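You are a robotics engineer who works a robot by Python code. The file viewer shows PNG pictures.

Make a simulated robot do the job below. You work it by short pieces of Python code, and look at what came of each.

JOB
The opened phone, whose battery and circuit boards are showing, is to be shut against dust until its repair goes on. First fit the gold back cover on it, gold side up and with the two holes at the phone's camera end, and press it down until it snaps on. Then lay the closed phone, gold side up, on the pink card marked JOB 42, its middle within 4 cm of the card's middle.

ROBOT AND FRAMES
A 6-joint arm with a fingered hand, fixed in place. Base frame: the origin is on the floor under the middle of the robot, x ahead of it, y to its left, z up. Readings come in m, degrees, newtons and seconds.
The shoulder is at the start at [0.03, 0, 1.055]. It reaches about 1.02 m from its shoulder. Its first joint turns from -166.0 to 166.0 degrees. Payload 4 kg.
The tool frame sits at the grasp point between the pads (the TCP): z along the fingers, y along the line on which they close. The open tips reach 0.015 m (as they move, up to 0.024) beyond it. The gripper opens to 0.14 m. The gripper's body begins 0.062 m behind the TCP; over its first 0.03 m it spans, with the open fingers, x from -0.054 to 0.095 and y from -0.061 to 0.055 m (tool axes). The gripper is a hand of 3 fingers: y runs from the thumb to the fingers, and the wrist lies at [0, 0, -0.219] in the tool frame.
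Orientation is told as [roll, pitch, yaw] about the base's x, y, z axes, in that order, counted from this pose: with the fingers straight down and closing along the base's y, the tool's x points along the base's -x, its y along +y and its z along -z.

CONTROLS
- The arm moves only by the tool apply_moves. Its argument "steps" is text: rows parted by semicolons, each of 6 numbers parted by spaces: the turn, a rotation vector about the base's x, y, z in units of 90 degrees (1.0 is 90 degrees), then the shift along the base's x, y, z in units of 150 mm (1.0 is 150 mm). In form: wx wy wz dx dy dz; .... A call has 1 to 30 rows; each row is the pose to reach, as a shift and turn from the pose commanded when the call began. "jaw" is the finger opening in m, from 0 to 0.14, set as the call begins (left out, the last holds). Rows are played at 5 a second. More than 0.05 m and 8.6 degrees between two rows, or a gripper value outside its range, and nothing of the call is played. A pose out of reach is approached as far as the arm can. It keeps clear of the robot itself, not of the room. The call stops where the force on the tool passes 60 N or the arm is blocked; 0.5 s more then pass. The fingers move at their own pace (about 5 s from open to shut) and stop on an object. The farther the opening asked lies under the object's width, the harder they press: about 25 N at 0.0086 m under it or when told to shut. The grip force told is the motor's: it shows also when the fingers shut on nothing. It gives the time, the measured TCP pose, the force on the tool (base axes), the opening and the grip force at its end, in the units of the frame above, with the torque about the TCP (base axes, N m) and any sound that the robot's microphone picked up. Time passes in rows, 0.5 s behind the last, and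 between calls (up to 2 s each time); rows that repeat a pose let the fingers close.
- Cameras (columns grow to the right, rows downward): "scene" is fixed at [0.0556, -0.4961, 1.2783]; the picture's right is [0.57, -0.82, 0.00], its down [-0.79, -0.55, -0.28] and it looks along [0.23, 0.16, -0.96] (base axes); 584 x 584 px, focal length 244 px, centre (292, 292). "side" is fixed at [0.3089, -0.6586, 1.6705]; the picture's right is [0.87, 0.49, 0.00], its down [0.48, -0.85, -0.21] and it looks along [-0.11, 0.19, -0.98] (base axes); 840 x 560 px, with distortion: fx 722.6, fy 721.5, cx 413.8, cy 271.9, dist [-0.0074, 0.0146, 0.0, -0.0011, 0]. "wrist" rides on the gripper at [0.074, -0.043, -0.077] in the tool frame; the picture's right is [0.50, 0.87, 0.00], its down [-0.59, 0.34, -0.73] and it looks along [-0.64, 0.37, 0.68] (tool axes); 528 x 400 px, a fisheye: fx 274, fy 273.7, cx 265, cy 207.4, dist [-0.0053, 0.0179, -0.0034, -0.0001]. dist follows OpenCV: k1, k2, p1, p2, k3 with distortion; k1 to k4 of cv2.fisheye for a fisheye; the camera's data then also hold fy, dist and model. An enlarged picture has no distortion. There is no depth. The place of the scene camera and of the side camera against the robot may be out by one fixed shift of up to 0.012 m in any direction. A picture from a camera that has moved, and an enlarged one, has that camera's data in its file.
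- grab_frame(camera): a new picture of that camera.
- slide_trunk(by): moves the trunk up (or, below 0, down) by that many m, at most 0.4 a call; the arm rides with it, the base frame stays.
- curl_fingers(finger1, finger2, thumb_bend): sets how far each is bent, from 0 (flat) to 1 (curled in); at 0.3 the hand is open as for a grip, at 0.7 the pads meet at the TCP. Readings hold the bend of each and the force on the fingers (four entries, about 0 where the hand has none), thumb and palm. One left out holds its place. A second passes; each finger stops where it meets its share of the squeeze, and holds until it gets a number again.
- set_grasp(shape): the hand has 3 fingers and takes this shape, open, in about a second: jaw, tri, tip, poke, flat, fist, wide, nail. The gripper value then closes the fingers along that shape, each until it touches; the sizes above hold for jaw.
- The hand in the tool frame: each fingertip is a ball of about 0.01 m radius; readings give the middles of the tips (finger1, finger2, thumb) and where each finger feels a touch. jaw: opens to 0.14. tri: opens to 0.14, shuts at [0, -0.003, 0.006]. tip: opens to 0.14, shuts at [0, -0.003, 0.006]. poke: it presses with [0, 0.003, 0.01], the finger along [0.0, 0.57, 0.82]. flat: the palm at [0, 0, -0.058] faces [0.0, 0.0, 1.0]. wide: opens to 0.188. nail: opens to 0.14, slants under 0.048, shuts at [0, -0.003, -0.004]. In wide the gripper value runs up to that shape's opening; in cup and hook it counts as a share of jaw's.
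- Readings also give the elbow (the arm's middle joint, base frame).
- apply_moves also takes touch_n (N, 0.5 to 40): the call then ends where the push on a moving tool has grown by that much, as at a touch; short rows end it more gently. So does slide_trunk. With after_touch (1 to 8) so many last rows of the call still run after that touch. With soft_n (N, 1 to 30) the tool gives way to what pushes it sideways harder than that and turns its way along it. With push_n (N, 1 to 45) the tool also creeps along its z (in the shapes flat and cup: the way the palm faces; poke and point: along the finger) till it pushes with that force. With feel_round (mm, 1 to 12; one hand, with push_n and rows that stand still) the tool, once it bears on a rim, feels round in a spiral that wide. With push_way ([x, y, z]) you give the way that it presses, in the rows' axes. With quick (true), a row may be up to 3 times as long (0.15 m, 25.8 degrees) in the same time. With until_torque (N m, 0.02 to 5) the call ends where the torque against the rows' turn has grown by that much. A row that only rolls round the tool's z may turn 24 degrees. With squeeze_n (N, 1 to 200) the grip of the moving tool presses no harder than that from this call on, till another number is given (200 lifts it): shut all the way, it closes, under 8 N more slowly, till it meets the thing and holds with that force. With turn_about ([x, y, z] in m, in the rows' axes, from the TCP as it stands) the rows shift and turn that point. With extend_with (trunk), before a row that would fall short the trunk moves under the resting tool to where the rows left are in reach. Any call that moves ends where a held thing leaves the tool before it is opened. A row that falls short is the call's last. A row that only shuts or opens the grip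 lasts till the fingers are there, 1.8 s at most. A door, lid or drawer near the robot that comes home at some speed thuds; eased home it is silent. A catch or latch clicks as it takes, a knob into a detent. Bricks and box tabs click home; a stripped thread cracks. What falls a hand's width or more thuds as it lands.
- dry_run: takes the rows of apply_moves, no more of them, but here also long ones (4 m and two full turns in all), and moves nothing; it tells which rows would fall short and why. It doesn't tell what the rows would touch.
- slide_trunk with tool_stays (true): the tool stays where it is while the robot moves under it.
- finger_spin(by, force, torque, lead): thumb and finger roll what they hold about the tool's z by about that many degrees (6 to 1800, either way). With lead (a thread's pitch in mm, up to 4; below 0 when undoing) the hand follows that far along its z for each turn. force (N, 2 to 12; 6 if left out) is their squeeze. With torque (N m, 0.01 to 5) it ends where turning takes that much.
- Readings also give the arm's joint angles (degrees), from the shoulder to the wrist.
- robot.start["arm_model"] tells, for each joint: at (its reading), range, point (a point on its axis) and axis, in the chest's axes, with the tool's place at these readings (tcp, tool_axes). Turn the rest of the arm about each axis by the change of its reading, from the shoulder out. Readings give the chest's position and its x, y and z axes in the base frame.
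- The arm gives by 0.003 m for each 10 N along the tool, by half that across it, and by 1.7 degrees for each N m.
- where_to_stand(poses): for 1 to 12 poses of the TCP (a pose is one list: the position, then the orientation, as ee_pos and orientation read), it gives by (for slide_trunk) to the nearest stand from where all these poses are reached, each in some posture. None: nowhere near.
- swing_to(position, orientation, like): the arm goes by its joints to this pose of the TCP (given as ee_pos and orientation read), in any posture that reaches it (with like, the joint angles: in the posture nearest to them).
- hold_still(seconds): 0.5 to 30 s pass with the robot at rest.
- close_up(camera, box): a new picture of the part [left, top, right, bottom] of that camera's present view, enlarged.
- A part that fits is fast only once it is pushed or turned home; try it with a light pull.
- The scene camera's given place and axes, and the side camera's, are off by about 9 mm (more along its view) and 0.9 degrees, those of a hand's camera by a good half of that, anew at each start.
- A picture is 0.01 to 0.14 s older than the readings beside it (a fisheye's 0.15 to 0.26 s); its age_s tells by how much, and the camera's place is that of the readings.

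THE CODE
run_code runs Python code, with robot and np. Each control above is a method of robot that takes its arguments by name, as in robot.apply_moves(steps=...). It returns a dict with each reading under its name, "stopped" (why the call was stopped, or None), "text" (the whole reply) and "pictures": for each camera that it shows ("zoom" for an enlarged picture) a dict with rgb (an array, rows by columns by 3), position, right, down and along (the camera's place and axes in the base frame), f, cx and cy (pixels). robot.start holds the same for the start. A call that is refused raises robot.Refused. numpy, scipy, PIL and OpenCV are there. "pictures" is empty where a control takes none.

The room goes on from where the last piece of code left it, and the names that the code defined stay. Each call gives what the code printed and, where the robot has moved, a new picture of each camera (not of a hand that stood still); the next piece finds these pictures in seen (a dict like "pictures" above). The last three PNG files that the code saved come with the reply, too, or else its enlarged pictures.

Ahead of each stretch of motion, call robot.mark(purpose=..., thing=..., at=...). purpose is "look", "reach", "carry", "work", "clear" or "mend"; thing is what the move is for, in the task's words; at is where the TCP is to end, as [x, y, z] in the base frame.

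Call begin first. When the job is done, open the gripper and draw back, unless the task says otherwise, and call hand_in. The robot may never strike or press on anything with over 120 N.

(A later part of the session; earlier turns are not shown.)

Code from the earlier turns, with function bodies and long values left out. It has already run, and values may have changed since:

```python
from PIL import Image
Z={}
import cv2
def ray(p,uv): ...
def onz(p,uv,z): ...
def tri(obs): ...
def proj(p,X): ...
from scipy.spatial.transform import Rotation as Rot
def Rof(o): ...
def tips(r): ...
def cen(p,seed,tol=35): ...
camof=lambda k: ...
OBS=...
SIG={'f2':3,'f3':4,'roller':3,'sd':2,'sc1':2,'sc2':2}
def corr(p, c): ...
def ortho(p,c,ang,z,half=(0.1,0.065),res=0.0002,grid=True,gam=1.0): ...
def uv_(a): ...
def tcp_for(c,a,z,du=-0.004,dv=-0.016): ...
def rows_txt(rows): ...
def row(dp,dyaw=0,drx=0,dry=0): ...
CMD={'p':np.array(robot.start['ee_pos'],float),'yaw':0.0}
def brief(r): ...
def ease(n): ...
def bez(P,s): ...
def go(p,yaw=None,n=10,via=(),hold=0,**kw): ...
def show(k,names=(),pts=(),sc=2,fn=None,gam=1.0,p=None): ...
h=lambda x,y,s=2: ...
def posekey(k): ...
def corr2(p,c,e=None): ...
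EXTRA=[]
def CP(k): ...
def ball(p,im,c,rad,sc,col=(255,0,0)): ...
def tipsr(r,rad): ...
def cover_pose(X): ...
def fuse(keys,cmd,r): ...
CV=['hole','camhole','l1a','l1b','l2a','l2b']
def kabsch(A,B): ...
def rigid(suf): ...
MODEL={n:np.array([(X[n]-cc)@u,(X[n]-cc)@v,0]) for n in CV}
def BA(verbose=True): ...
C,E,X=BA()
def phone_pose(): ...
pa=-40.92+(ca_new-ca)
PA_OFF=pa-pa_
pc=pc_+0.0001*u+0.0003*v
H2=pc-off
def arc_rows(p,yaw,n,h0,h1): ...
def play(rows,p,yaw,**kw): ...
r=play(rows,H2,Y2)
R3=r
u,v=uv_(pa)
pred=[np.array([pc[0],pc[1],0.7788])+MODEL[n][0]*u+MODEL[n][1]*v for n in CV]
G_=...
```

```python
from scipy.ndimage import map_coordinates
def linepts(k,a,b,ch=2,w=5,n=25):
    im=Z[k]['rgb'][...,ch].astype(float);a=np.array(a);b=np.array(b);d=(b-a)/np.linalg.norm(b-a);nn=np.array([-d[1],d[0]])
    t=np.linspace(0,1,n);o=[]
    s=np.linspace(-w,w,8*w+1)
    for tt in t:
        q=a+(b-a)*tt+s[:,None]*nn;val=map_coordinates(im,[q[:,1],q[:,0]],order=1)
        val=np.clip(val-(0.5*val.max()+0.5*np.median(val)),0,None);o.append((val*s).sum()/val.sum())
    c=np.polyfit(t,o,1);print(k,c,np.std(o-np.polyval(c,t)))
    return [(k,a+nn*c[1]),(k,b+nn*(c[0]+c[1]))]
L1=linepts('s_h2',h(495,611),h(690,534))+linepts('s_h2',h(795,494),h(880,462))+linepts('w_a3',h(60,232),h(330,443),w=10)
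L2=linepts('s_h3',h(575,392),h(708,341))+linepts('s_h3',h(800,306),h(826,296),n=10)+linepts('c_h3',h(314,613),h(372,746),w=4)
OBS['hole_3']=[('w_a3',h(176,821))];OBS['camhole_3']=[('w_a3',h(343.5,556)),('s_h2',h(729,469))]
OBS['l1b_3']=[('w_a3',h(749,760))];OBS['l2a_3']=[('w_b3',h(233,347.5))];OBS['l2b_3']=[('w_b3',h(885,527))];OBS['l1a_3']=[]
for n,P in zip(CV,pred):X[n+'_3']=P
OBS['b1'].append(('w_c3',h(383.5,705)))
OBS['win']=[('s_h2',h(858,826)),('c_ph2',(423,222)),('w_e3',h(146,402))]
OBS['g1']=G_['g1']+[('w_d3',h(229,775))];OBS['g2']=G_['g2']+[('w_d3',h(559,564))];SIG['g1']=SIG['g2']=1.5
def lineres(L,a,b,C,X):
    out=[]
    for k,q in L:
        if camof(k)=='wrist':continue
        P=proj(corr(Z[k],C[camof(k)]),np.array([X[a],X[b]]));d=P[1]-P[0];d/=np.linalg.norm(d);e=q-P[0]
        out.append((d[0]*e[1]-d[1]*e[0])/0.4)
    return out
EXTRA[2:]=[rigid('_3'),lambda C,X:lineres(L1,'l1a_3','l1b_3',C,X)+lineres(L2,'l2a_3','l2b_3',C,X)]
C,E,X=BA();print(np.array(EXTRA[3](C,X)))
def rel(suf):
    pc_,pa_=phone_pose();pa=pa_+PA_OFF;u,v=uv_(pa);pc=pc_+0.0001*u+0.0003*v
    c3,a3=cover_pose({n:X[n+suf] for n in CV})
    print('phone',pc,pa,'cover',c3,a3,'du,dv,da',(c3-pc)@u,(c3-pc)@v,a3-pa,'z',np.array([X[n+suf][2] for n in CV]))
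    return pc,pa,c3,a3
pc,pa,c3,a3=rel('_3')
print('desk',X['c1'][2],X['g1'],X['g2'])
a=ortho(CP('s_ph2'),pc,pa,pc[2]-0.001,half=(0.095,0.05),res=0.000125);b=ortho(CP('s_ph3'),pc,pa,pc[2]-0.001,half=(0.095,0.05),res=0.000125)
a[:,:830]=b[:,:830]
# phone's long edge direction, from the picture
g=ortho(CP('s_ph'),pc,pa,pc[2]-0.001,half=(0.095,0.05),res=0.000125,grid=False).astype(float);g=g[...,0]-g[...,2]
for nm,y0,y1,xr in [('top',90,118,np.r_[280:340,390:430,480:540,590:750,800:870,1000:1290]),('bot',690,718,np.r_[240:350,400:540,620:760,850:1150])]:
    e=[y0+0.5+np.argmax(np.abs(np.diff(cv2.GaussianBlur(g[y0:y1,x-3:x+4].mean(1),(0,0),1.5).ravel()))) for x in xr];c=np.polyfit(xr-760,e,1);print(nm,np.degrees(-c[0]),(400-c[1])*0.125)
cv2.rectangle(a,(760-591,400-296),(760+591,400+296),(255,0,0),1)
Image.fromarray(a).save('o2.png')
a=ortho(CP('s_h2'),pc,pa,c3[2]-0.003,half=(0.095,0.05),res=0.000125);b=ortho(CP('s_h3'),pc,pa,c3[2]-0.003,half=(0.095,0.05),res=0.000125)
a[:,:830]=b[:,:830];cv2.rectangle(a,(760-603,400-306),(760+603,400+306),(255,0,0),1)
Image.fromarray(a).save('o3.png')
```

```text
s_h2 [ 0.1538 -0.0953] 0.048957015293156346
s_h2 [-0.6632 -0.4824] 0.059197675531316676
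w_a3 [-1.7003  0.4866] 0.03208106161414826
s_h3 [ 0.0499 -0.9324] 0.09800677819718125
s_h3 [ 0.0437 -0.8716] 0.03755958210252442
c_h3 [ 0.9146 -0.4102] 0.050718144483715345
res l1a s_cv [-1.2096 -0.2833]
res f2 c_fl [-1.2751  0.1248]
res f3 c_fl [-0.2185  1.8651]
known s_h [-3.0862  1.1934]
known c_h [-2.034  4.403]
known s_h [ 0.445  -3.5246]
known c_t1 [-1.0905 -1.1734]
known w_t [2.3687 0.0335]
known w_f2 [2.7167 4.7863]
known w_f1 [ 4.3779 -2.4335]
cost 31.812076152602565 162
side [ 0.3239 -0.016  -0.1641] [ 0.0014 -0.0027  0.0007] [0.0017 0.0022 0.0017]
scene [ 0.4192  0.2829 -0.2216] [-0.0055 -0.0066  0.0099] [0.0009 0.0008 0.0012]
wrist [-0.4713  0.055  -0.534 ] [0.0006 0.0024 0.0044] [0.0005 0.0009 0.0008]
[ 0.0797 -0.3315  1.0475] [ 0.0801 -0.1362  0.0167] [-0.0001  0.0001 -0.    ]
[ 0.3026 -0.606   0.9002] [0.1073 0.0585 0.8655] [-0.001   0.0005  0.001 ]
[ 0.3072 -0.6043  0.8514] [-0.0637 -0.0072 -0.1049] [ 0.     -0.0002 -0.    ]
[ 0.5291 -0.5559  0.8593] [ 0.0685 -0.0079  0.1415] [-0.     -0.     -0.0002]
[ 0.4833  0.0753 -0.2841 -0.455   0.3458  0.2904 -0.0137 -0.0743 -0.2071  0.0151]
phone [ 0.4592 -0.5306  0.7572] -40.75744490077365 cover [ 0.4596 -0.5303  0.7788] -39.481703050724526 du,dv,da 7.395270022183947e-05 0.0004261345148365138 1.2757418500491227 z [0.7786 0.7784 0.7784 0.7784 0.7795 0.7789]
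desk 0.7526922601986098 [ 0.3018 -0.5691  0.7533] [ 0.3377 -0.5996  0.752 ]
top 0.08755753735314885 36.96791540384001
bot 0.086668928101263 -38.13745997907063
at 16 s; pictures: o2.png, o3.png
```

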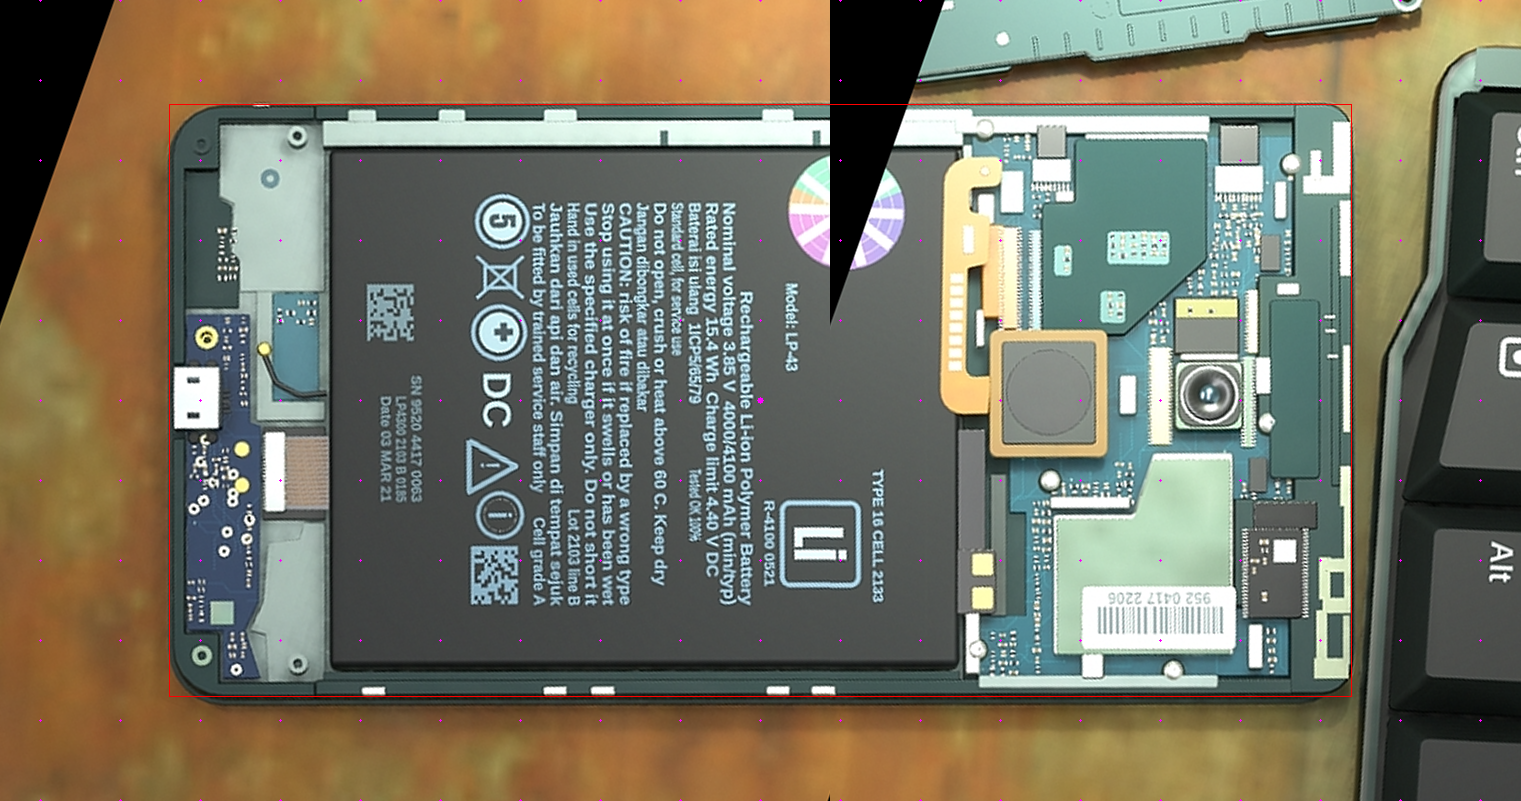

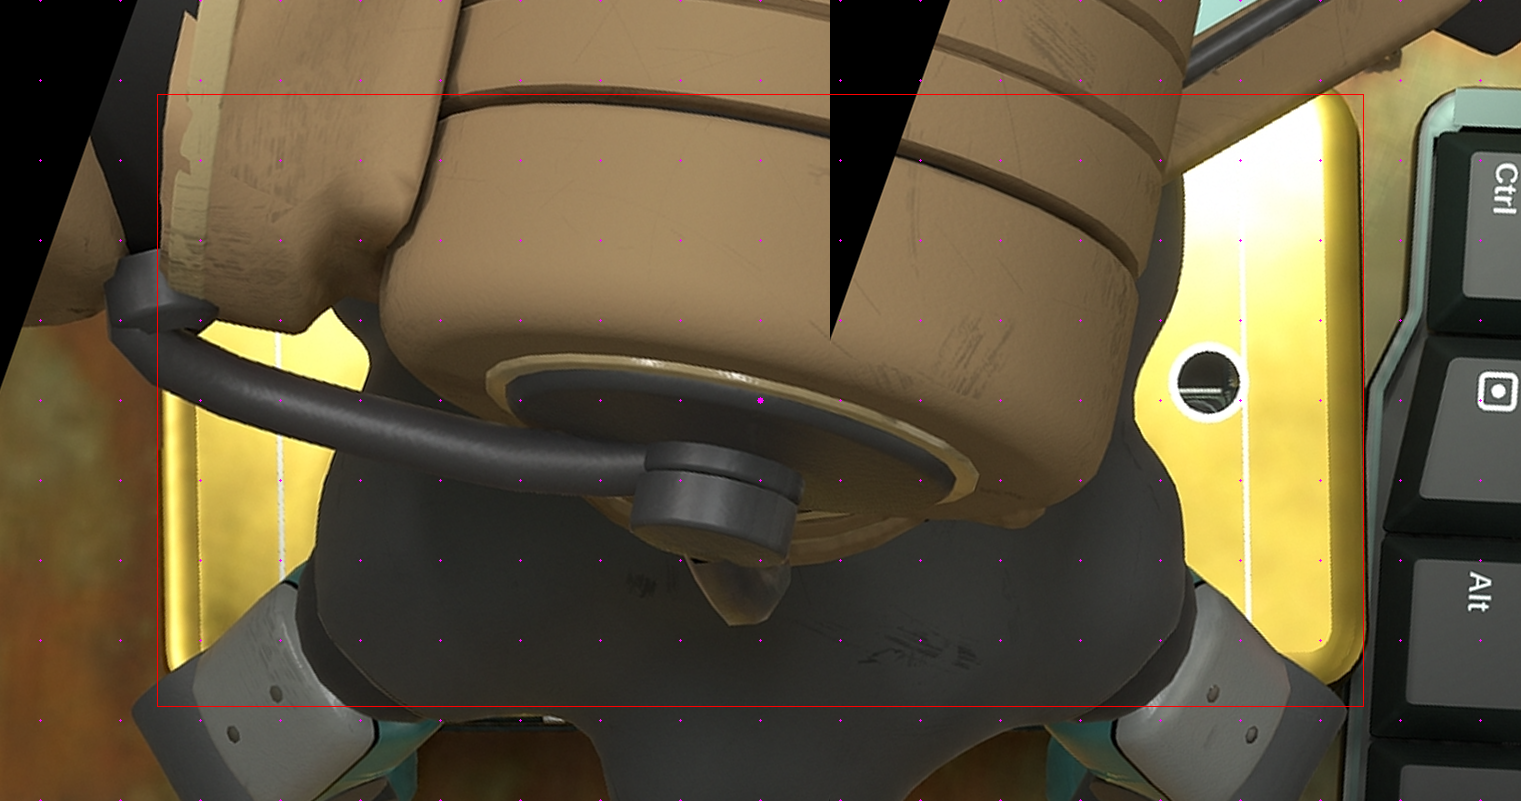

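```python
PA_OFF+=0.087;pa+=0.087;u,v=uv_(pa)
dA=pa-a3;off=Rot.from_euler('z',dA,degrees=True).apply(c3-CMD['p'])
H3=pc-0.0002*u-off;H3[2]=0.770;Y3=CMD['yaw']+dA;print(H3-CMD['p'],dA)
r=go(H3,Y3,n=5,hold=1,via=[H3+[0,0,0.008]],touch_n=2.5)
Z['wrist4']=r['pictures'].get('wrist') if r['pictures'] else None;R4=r
Z['s_h2_4']=robot.close_up(camera='side',box=[530,410,670,504])['pictures']['zoom']
Z['s_h3_4']=robot.close_up(camera='side',box=[490,332,630,426])['pictures']['zoom']
Z['c_h3_4']=robot.close_up(camera='scene',box=[355,180,455,280])['pictures']['zoom']
Z['w_a4']=robot.close_up(camera='wrist',box=[240,0,430,130])['pictures']['zoom']
Z['w_b4']=robot.close_up(camera='wrist',box=[105,185,275,325])['pictures']['zoom']
Z['w_c4']=robot.close_up(camera='wrist',box=[110,0,230,100])['pictures']['zoom']
Z['w_d4']=robot.close_up(camera='wrist',box=[300,195,410,305])['pictures']['zoom']
Z['w_e4']=robot.close_up(camera='wrist',box=[380,0,520,100])['pictures']['zoom']
zc=c3[2]+r['ee_pos'][2]-R3['ee_pos'][2]
a=ortho(CP('s_h2_4'),pc,pa,zc,half=(0.095,0.05),res=0.000125);b=ortho(CP('s_h3_4'),pc,pa,zc,half=(0.095,0.05),res=0.000125)
a[:,:830]=b[:,:830];cv2.rectangle(a,(760-481,400-266),(760+481,400+266),(255,0,0),1);cv2.circle(a,(760+445,400-2),31,(255,0,0),1)
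Image.fromarray(a).save('o3.png')
pred=[np.array([pc[0],pc[1],zc])+MODEL[n][0]*u+MODEL[n][1]*v for n in CV]
show('c_h3_4',pts=pred)
Image.fromarray(np.hstack([Z['w_a4']['rgb'],Z['w_b4']['rgb']])).save('o1.png')
```

```text
[-0.0007  0.0002 -0.012 ] -1.1887418500491194
{'stopped': None, 'time_s': 18.1, 'ee_pos': [0.4451, -0.5391, 0.7704], 'orientation': [0.0, -0.1, 137.8], 'force': [-0.3, -0.4, 0.3], 'wrist_torque': [0.01, -0.04, 0.01], 'opening': 0.1013, 'gripper_force': 8.2, 'bend': [0.43, 0.43, 0.39], 'finger forces': [5.1, 6.5, 0.1, 0.0, 11.5, 0.0], 'fingertips': [[0.05, 0.0283, 0.0059], [-0.0494, 0.0288, 0.0065], [0.0002, -0.0626, 0.0067]]}
['touch: [[0.0501, 0.0213, 0.0059], [-0.0501, 0.0208, 0.0053], [-0.0005, -0.0567, 0.0048]]', 'joint angles: [52.4, 64.5, 0.0, 131.4, -0.1, 90.1, 79.9]', 'elbow: [0.2298, -0.265, 1.2097]', "joints allow a turn about the tool's z of: [90.0, -250.0]", 'trunk travel left (down, up): [-0.054, 0.536]', 'chest position: [-0.0, -0.0008, 1.0548]']
c_h3_4  [368.93   266.4976]
c_h3_4  [415.118  256.4751]
c_h3_4  [393.0908 185.3059]
c_h3_4  [459.0136 325.8561]
c_h3_4  [116.4993 248.3667]
c_h3_4  [174.8778 393.9436]
at 18 s; pictures: scene, wrist, side, o3.png, c_h3_4.png, o1.png
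```

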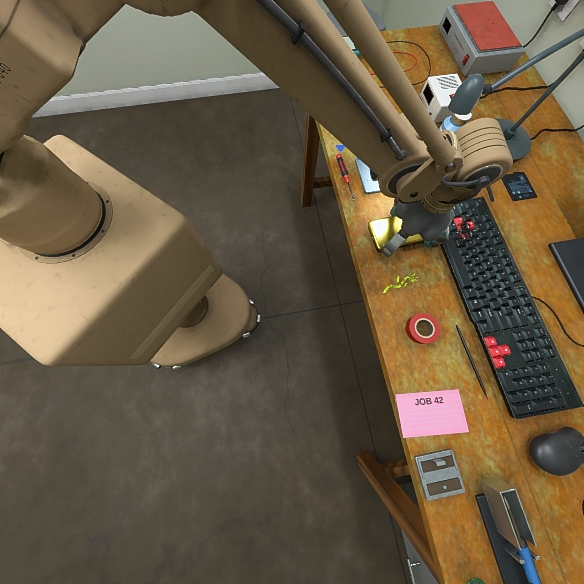

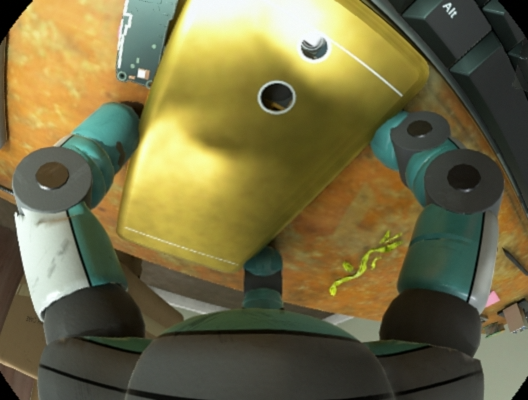

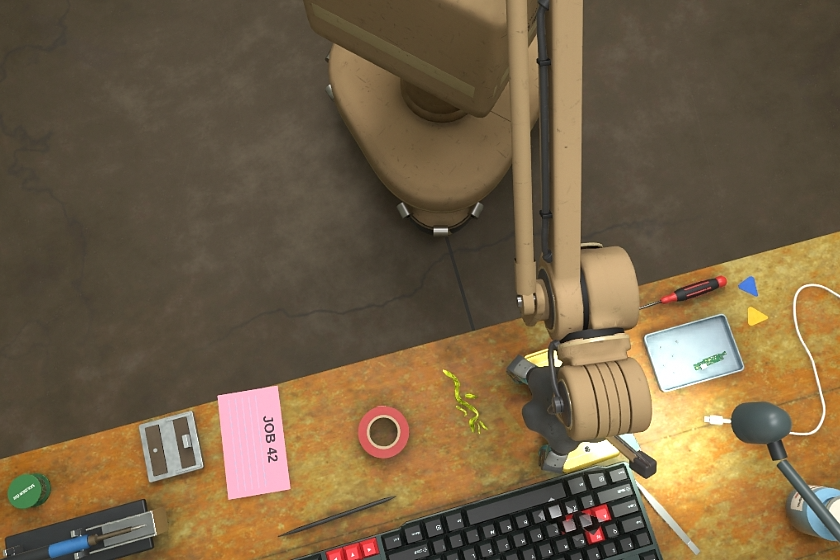

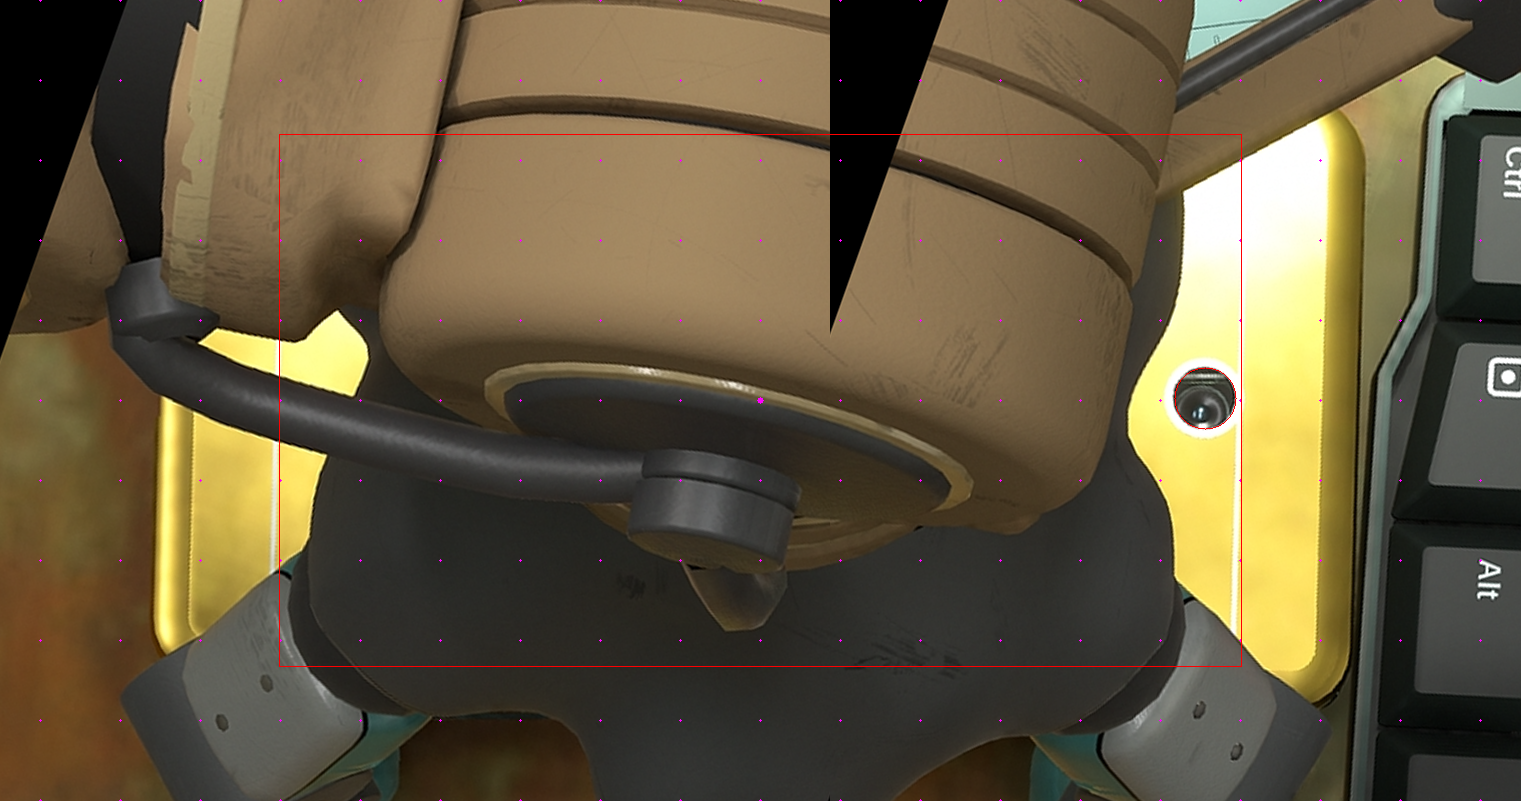

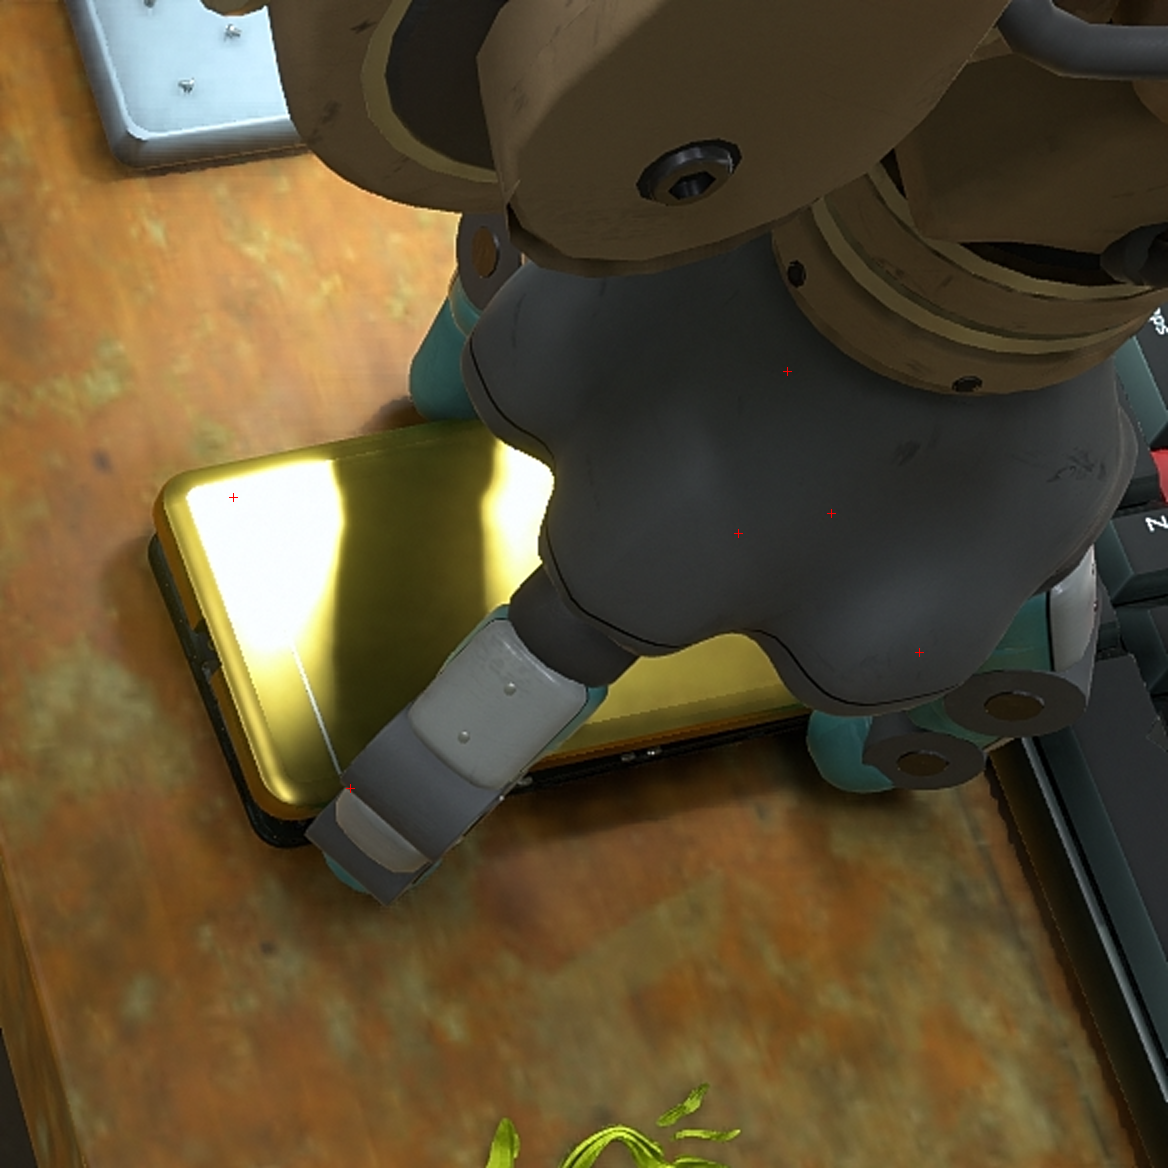

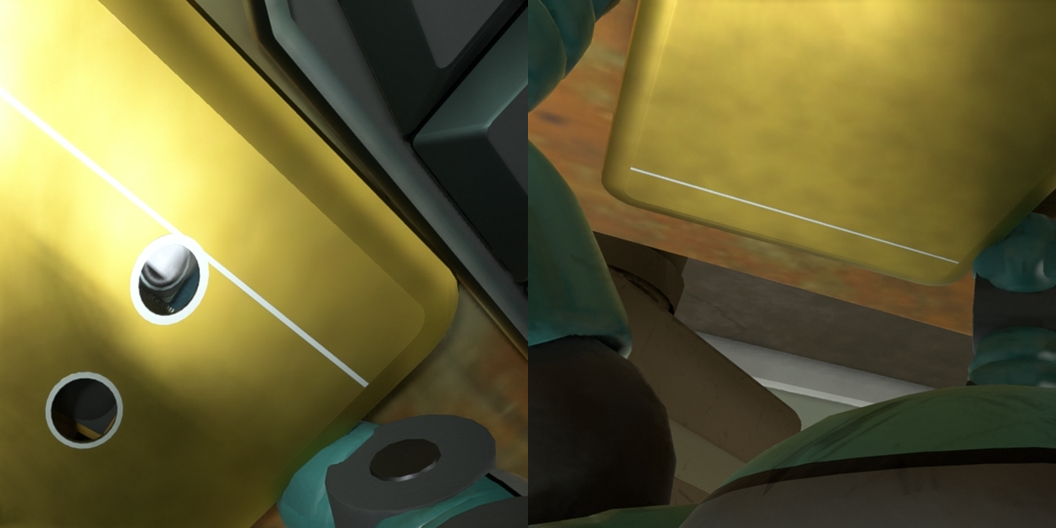

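```python
def measure(zc,tag='m',save=False):
    A=robot.close_up(camera='side',box=[530,410,670,504]);Z['s_A'+tag]=A['pictures']['zoom']
    Z['s_B'+tag]=robot.close_up(camera='side',box=[490,332,630,426])['pictures']['zoom']
    return meas2('s_A'+tag,'s_B'+tag,zc,save,A.get('time_s'))
def meas2(kA,kB,zc,save=False,t=None):
    rs=0.000125
    a=ortho(CP(kA),pc,pa,zc,half=(0.095,0.05),res=rs,grid=False);b=ortho(CP(kB),pc,pa,zc,half=(0.095,0.05),res=rs,grid=False)
    a[:,:830]=b[:,:830];B=a[...,2].astype(float)
    def ln(x0,ys):
        o=[]
        for y in ys:
            val=B[y-2:y+3,x0-25:x0+26].mean(0);val=np.clip(val-(0.5*val.max()+0.5*np.median(val)),0,None);o.append((val*np.arange(-25,26)).sum()/val.sum())
        c=np.polyfit(ys-400,o,1);return np.degrees(c[0]),c[1]*rs*1000,np.std(o-np.polyval(c,ys-400))
    l1=ln(1241,np.r_[290:345,455:625]);l2=ln(279,np.r_[350:372,455:560])
    m=(a[340:460,1150:1270].min(2)>235).astype(np.uint8)
    n,l,st,ce=cv2.connectedComponentsWithStats(1-m,connectivity=4);i=l[60,55];hx,hy=ce[i]+[1150,340]
    hu,hv=(hx-760)*rs*1000-55.6,(400-hy)*rs*1000-0.2
    da=0.65*l1[0]+0.35*l2[0];du=(l1[1]+l2[1])/2;dv=hv-55.6*np.radians(da)
    print('t',t,'l1',np.array(l1),'l2',np.array(l2),'hole',round(hu,2),round(hv,2),st[i][4],'-> du,dv,da',round(du,2),round(dv,2),round(da,2))
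    if save:
        cv2.rectangle(a,(760-481,400-266),(760+481,400+266),(255,0,0),1);Image.fromarray(a).save('o3.png')
    return du/1000,dv/1000,da
meas2('s_h2','s_h3',c3[2]);meas2('s_h2_4','s_h3_4',zc)
for i in range(3):
    m=measure(zc)
    Z['w_bm']=robot.close_up(camera='wrist',box=[105,185,275,325])['pictures']['zoom']
    print(Z['w_bm']['age_s'],np.abs(cv2.GaussianBlur(Z['w_bm']['rgb'].astype(float)-Z['w_b4']['rgb'],(0,0),2)).max())
Image.fromarray(np.hstack([Z['w_b2']['rgb'],Z['w_b3']['rgb'],Z['w_bm']['rgb']])).save('o1.png')
```

```text
t None l1 [0.9344 0.0814 0.1049] l2 [0.9832 0.0325 0.1261] hole 0.14 1.32 3188 -> du,dv,da 0.06 0.39 0.95
t None l1 [-1.5671 -0.221   0.0817] l2 [-1.5322 -0.3072  0.0847] hole -0.14 0.14 3174 -> du,dv,da -0.26 1.65 -1.55
t None l1 [-1.5702 -0.2197  0.0777] l2 [-1.5297 -0.3075  0.0861] hole -0.14 0.14 3172 -> du,dv,da -0.26 1.65 -1.56
0.225 7.867434242126242
t None l1 [-1.5694 -0.2203  0.0802] l2 [-1.5363 -0.3068  0.0791] hole -0.14 0.14 3171 -> du,dv,da -0.26 1.65 -1.56
0.225 21.42706806607847
t None l1 [-1.5684 -0.2205  0.0821] l2 [-1.5355 -0.3066  0.0806] hole -0.14 0.14 3171 -> du,dv,da -0.26 1.65 -1.56
0.225 23.74506073493899
at 18 s; pictures: o1.png
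```

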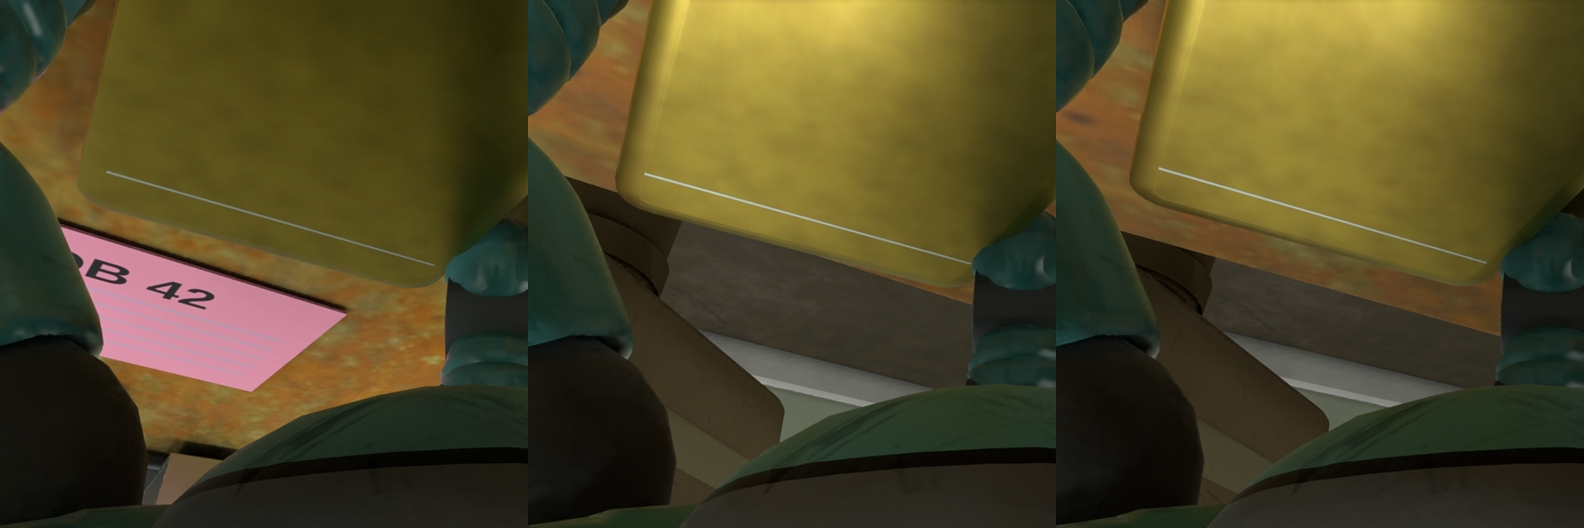

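```python
r=robot.hold_still(seconds=0.5);brief(r)
m=measure(zc)
Z['w_bm']=robot.close_up(camera='wrist',box=[105,185,275,325])['pictures']['zoom']
Z['w_fm']=robot.close_up(camera='wrist',box=[220,220,300,300])['pictures']['zoom']
Image.fromarray(np.hstack([Z['w_b4']['rgb'],Z['w_bm']['rgb'],Z['w_fm']['rgb']])).save('o1.png')
```

```text
{'stopped': None, 'time_s': 18.6, 'ee_pos': [0.4451, -0.5391, 0.7705], 'orientation': [0.0, -0.1, 137.8], 'force': [0.1, 0.0, -0.8], 'wrist_torque': [0.02, 0.04, 0.01], 'opening': 0.1013, 'gripper_force': 8.3, 'bend': [0.43, 0.43, 0.39], 'finger forces': [5.2, 6.4, 0.0, 0.0, 11.5, 0.0], 'fingertips': [[0.05, 0.0283, 0.0059], [-0.0494, 0.0288, 0.0065], [0.0002, -0.0626, 0.0067]]}
['mean force: [-0.17, -0.1, 0.12]', 'touch: [[0.0494, 0.0207, 0.006], [-0.0501, 0.0201, 0.0063], [0.0001, -0.0569, 0.0055]]', 'joint angles: [52.4, 64.5, 0.0, 131.4, -0.1, 90.1, 79.9]', 'elbow: [0.2325, -0.259, 1.2139]', 'trunk travel left (down, up): [-0.054, 0.536]', 'chest position: [-0.0, -0.0008, 1.0548]']
t None l1 [-1.5659 -0.2516  0.0757] l2 [-1.5053 -0.3586  0.0924] hole -0.17 0.17 3162 -> du,dv,da -0.31 1.67 -1.54
at 19 s; pictures: scene, wrist, side, o1.png
```

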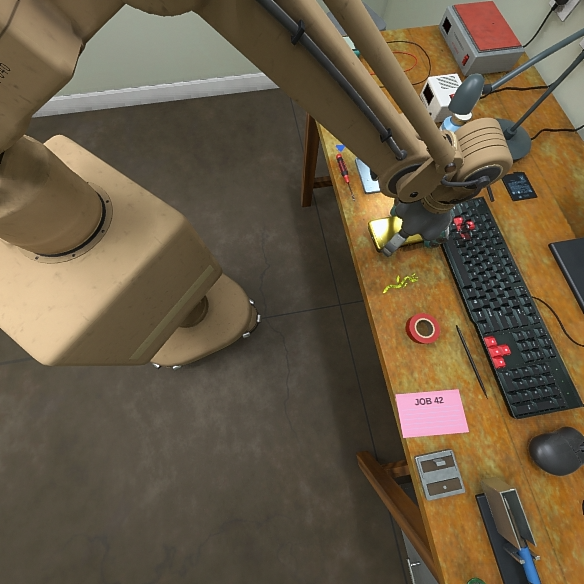

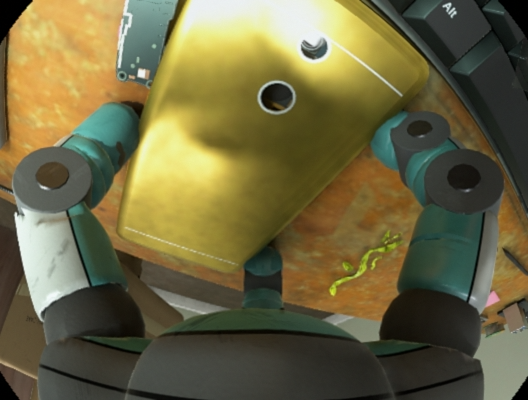

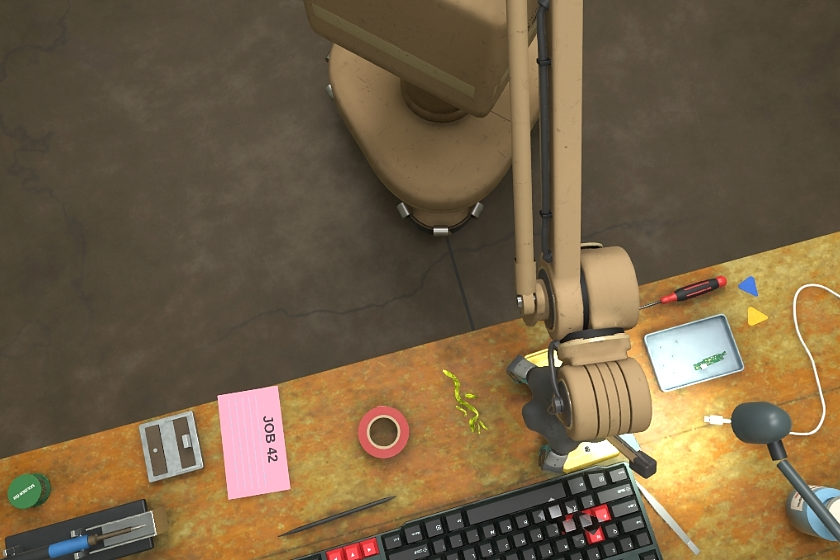

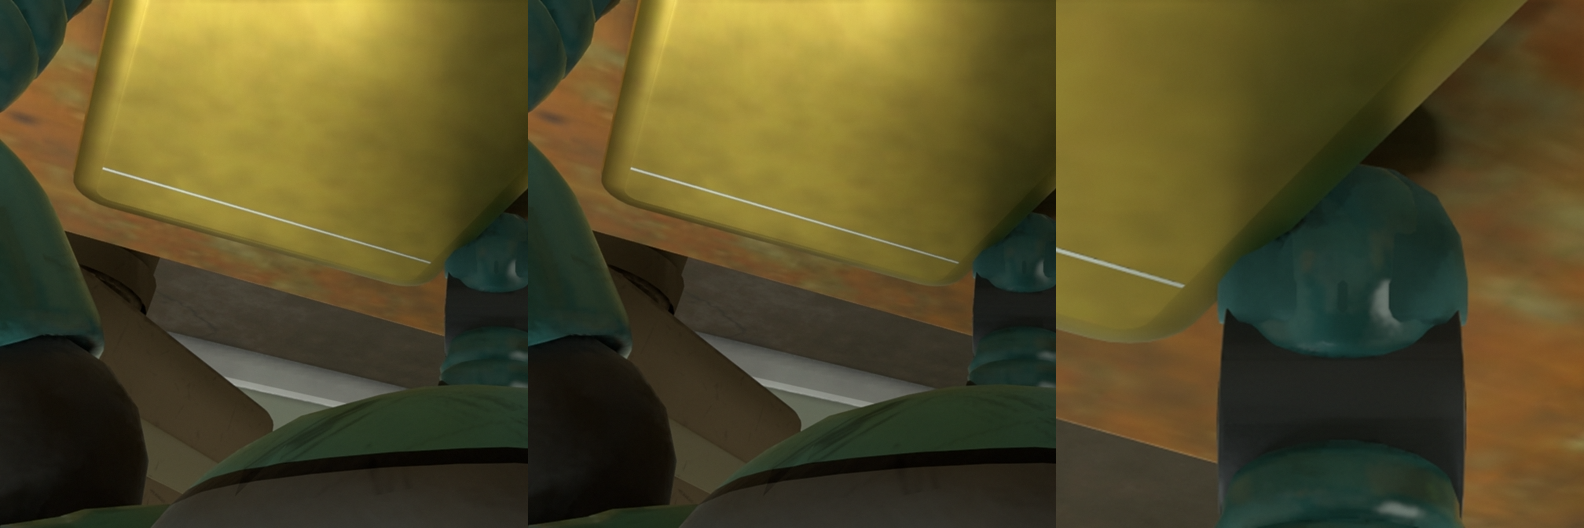

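```python
def correct(m,z,bias=0.1):
    du,dv,da=m;da+=bias;dv-=0.0556*np.radians(bias)
    c=pc+du*u+dv*v;off=Rot.from_euler('z',-da,degrees=True).apply(c-CMD['p'])
    p=pc-0.0001*u-off;p[2]=z;return p,CMD['yaw']-da
p,y=correct(m,0.7685);print(p-CMD['p'],y-CMD['yaw'])
r=go(p,y,n=3,touch_n=2.5)
zc=r['ee_pos'][2]-0.0034
m=measure(zc,save=True)
if not r['stopped'] and abs(m[0])<0.0005 and abs(m[1])<0.0005 and abs(m[2]+0.1)<0.35:
    p=CMD['p'].copy();p[2]=0.760
    r=go(p,n=8,touch_n=3)
    zc=r['ee_pos'][2]-0.0034
    m=measure(zc,save=True)
Z['c_m']=robot.close_up(camera='scene',box=[360,205,445,265])['pictures']['zoom'];show('c_m',gam=0.7)
```

```text
[-0.0006 -0.0017 -0.0015] 1.4447083167228527
{'stopped': None, 'time_s': 19.7, 'ee_pos': [0.4429, -0.5419, 0.7686], 'orientation': [0.1, -0.2, 139.4], 'force': [-0.7, 0.4, -0.1], 'wrist_torque': [-0.01, -0.02, -0.01], 'opening': 0.1014, 'gripper_force': 8.0, 'bend': [0.43, 0.43, 0.39], 'finger forces': [5.5, 6.0, 0.0, 0.1, 11.3, 0.0], 'fingertips': [[0.05, 0.0283, 0.0059], [-0.0494, 0.0288, 0.0065], [0.0002, -0.0626, 0.0067]]}
['touch: [[0.0502, 0.0203, 0.0057], [-0.0501, 0.0211, 0.0068], [0.0001, -0.0568, 0.007]]', 'joint angles: [52.6, 64.9, 0.0, 131.3, -0.1, 90.1, 78.1]', 'elbow: [0.2293, -0.2661, 1.2085]', "joints allow a turn about the tool's z of: [90.0, -250.0]", 'trunk travel left (down, up): [-0.054, 0.536]', 'chest position: [-0.0001, -0.0008, 1.0548]']
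t None l1 [ 0.0564 -0.4337  0.09  ] l2 [ 0.0468 -0.6185  6.8713] hole -0.36 -0.47 3154 -> du,dv,da -0.53 -0.52 0.05
at 20 s; pictures: scene, wrist, side, o3.png, c_m.png
```

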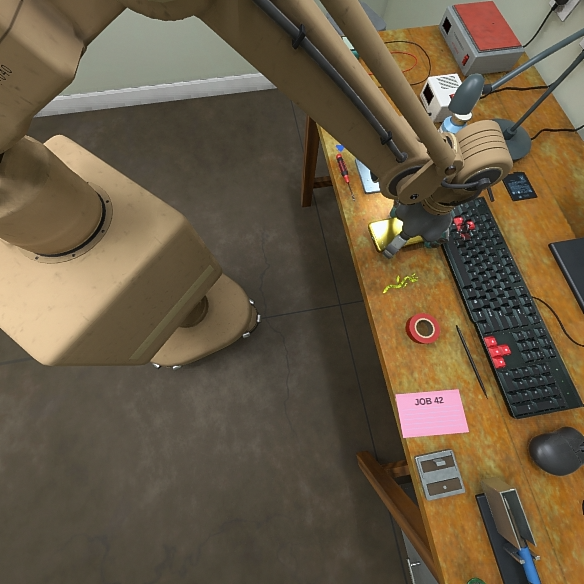

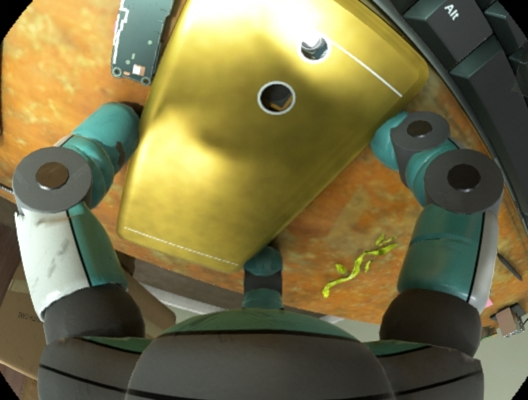

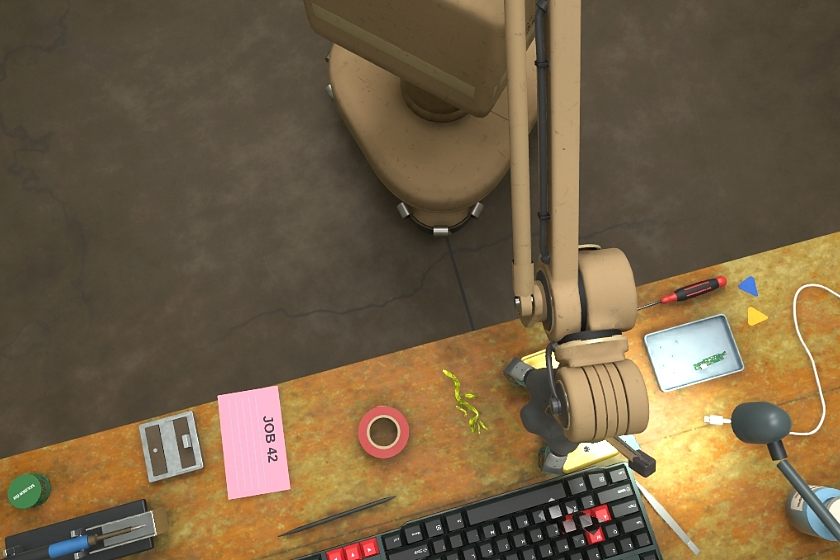

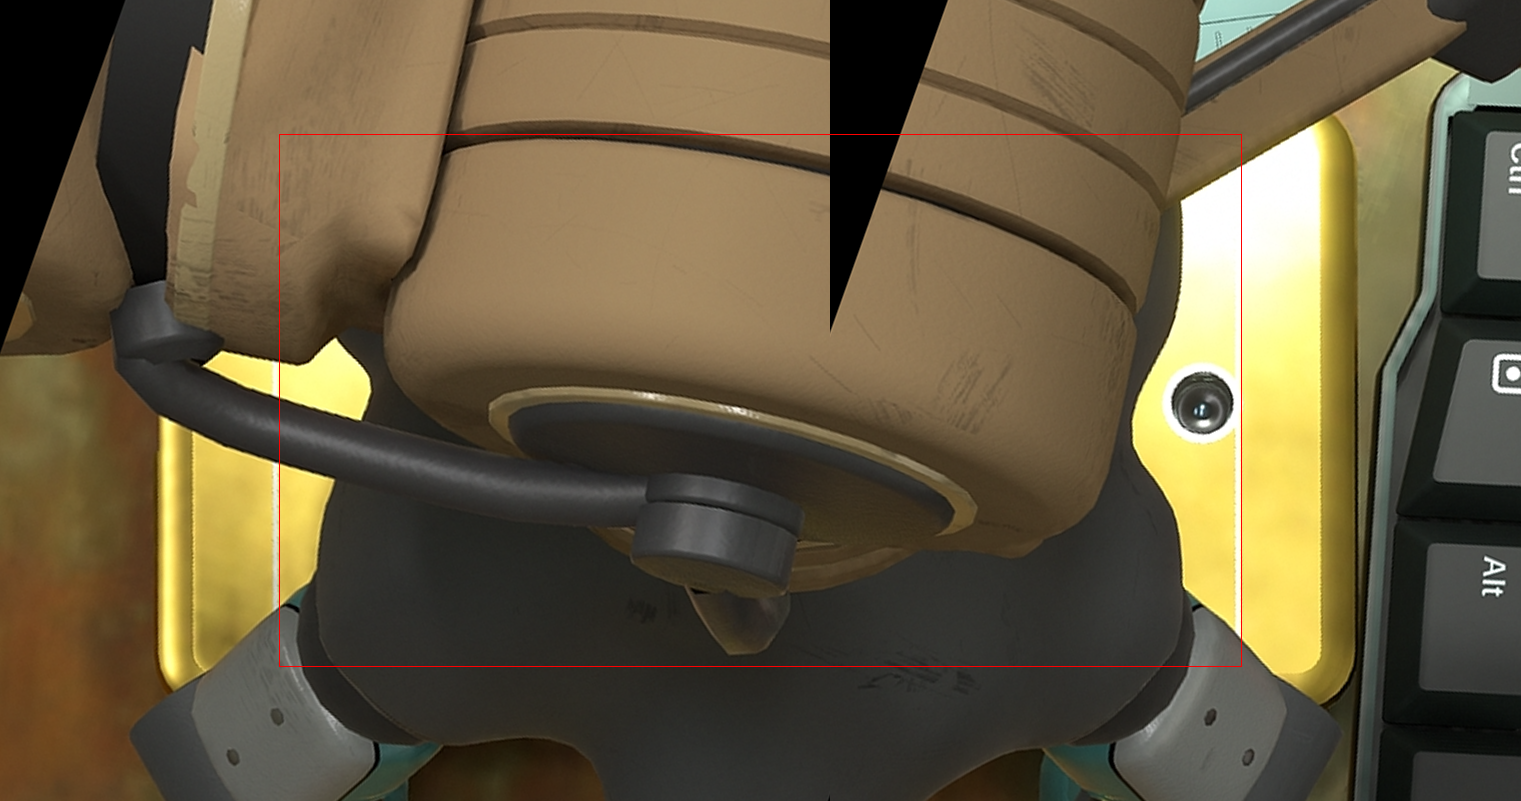

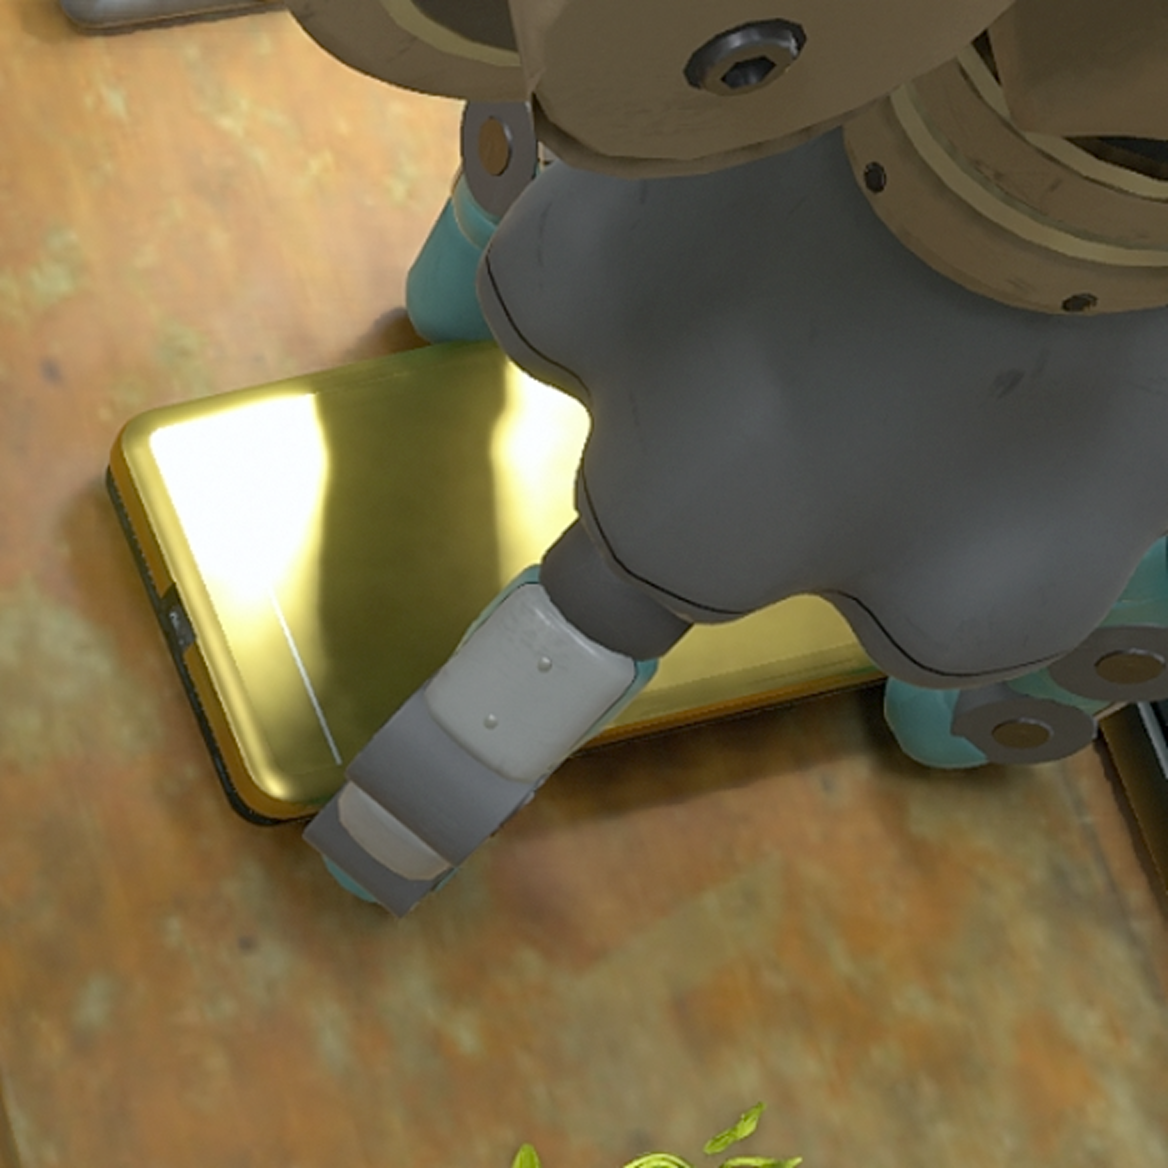

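```python
p=CMD['p']+0.0003*u+0.0003*v;q=p.copy();p[2]=0.760
rows=[row(np.r_[(q-CMD['p'])[:2],-dz]) for dz in np.linspace(0.001,0.0085,8)]
r=play(rows,p,CMD['yaw'],touch_n=3)
zc=r['ee_pos'][2]-0.0034
m=measure(zc,save=True)
Z['c_m']=robot.close_up(camera='scene',box=[360,205,445,265])['pictures']['zoom'];show('c_m',gam=0.7)
Z['w_a5']=robot.close_up(camera='wrist',box=[240,0,430,130])['pictures']['zoom']
Z['w_b5']=robot.close_up(camera='wrist',box=[105,185,275,325])['pictures']['zoom']
Image.fromarray(np.hstack([Z['w_a5']['rgb'],Z['w_b5']['rgb']])).save('o1.png')
```

```text
{'stopped': "stopped in row 3: the force on the tool changed by as much as was asked; the commanded pose now lies on the row's line, as far along as the tool got", 'time_s': 20.8, 'ee_pos': [0.4429, -0.5418, 0.7682], 'orientation': [0.1, -0.1, 139.4], 'force': [-0.4, 0.4, 1.1], 'wrist_torque': [-0.05, 0.03, -0.01], 'opening': 0.1013, 'gripper_force': 7.8, 'bend': [0.43, 0.43, 0.39], 'finger forces': [6.0, 6.8, 0.0, 0.0, 11.5, 0.0], 'fingertips': [[0.05, 0.0283, 0.0059], [-0.0494, 0.0288, 0.0065], [0.0002, -0.0626, 0.0067]]}
['touch: [[0.0501, 0.0203, 0.0073], [-0.05, 0.0217, 0.0069], [-0.0008, -0.0581, 0.0066]]', 'joint angles: [52.5, 64.9, 0.0, 131.4, -0.1, 90.1, 78.1]', 'elbow: [0.2324, -0.2602, 1.2111]', "joints allow a turn about the tool's z of: [90.0, -250.0]", 'trunk travel left (down, up): [-0.054, 0.536]', 'chest position: [-0.0002, -0.0007, 1.0548]', "stopped in row 3: the force on the tool changed by as much as was asked; the commanded pose now lies on the row's line, as far along as the tool got"]
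t None l1 [ 0.048  -0.4004  0.0514] l2 [ 1.0107 -0.7854  5.627 ] hole -0.33 -0.37 3142 -> du,dv,da -0.59 -0.75 0.38
at 21 s; pictures: scene, wrist, side, o3.png, c_m.png, o1.png
```

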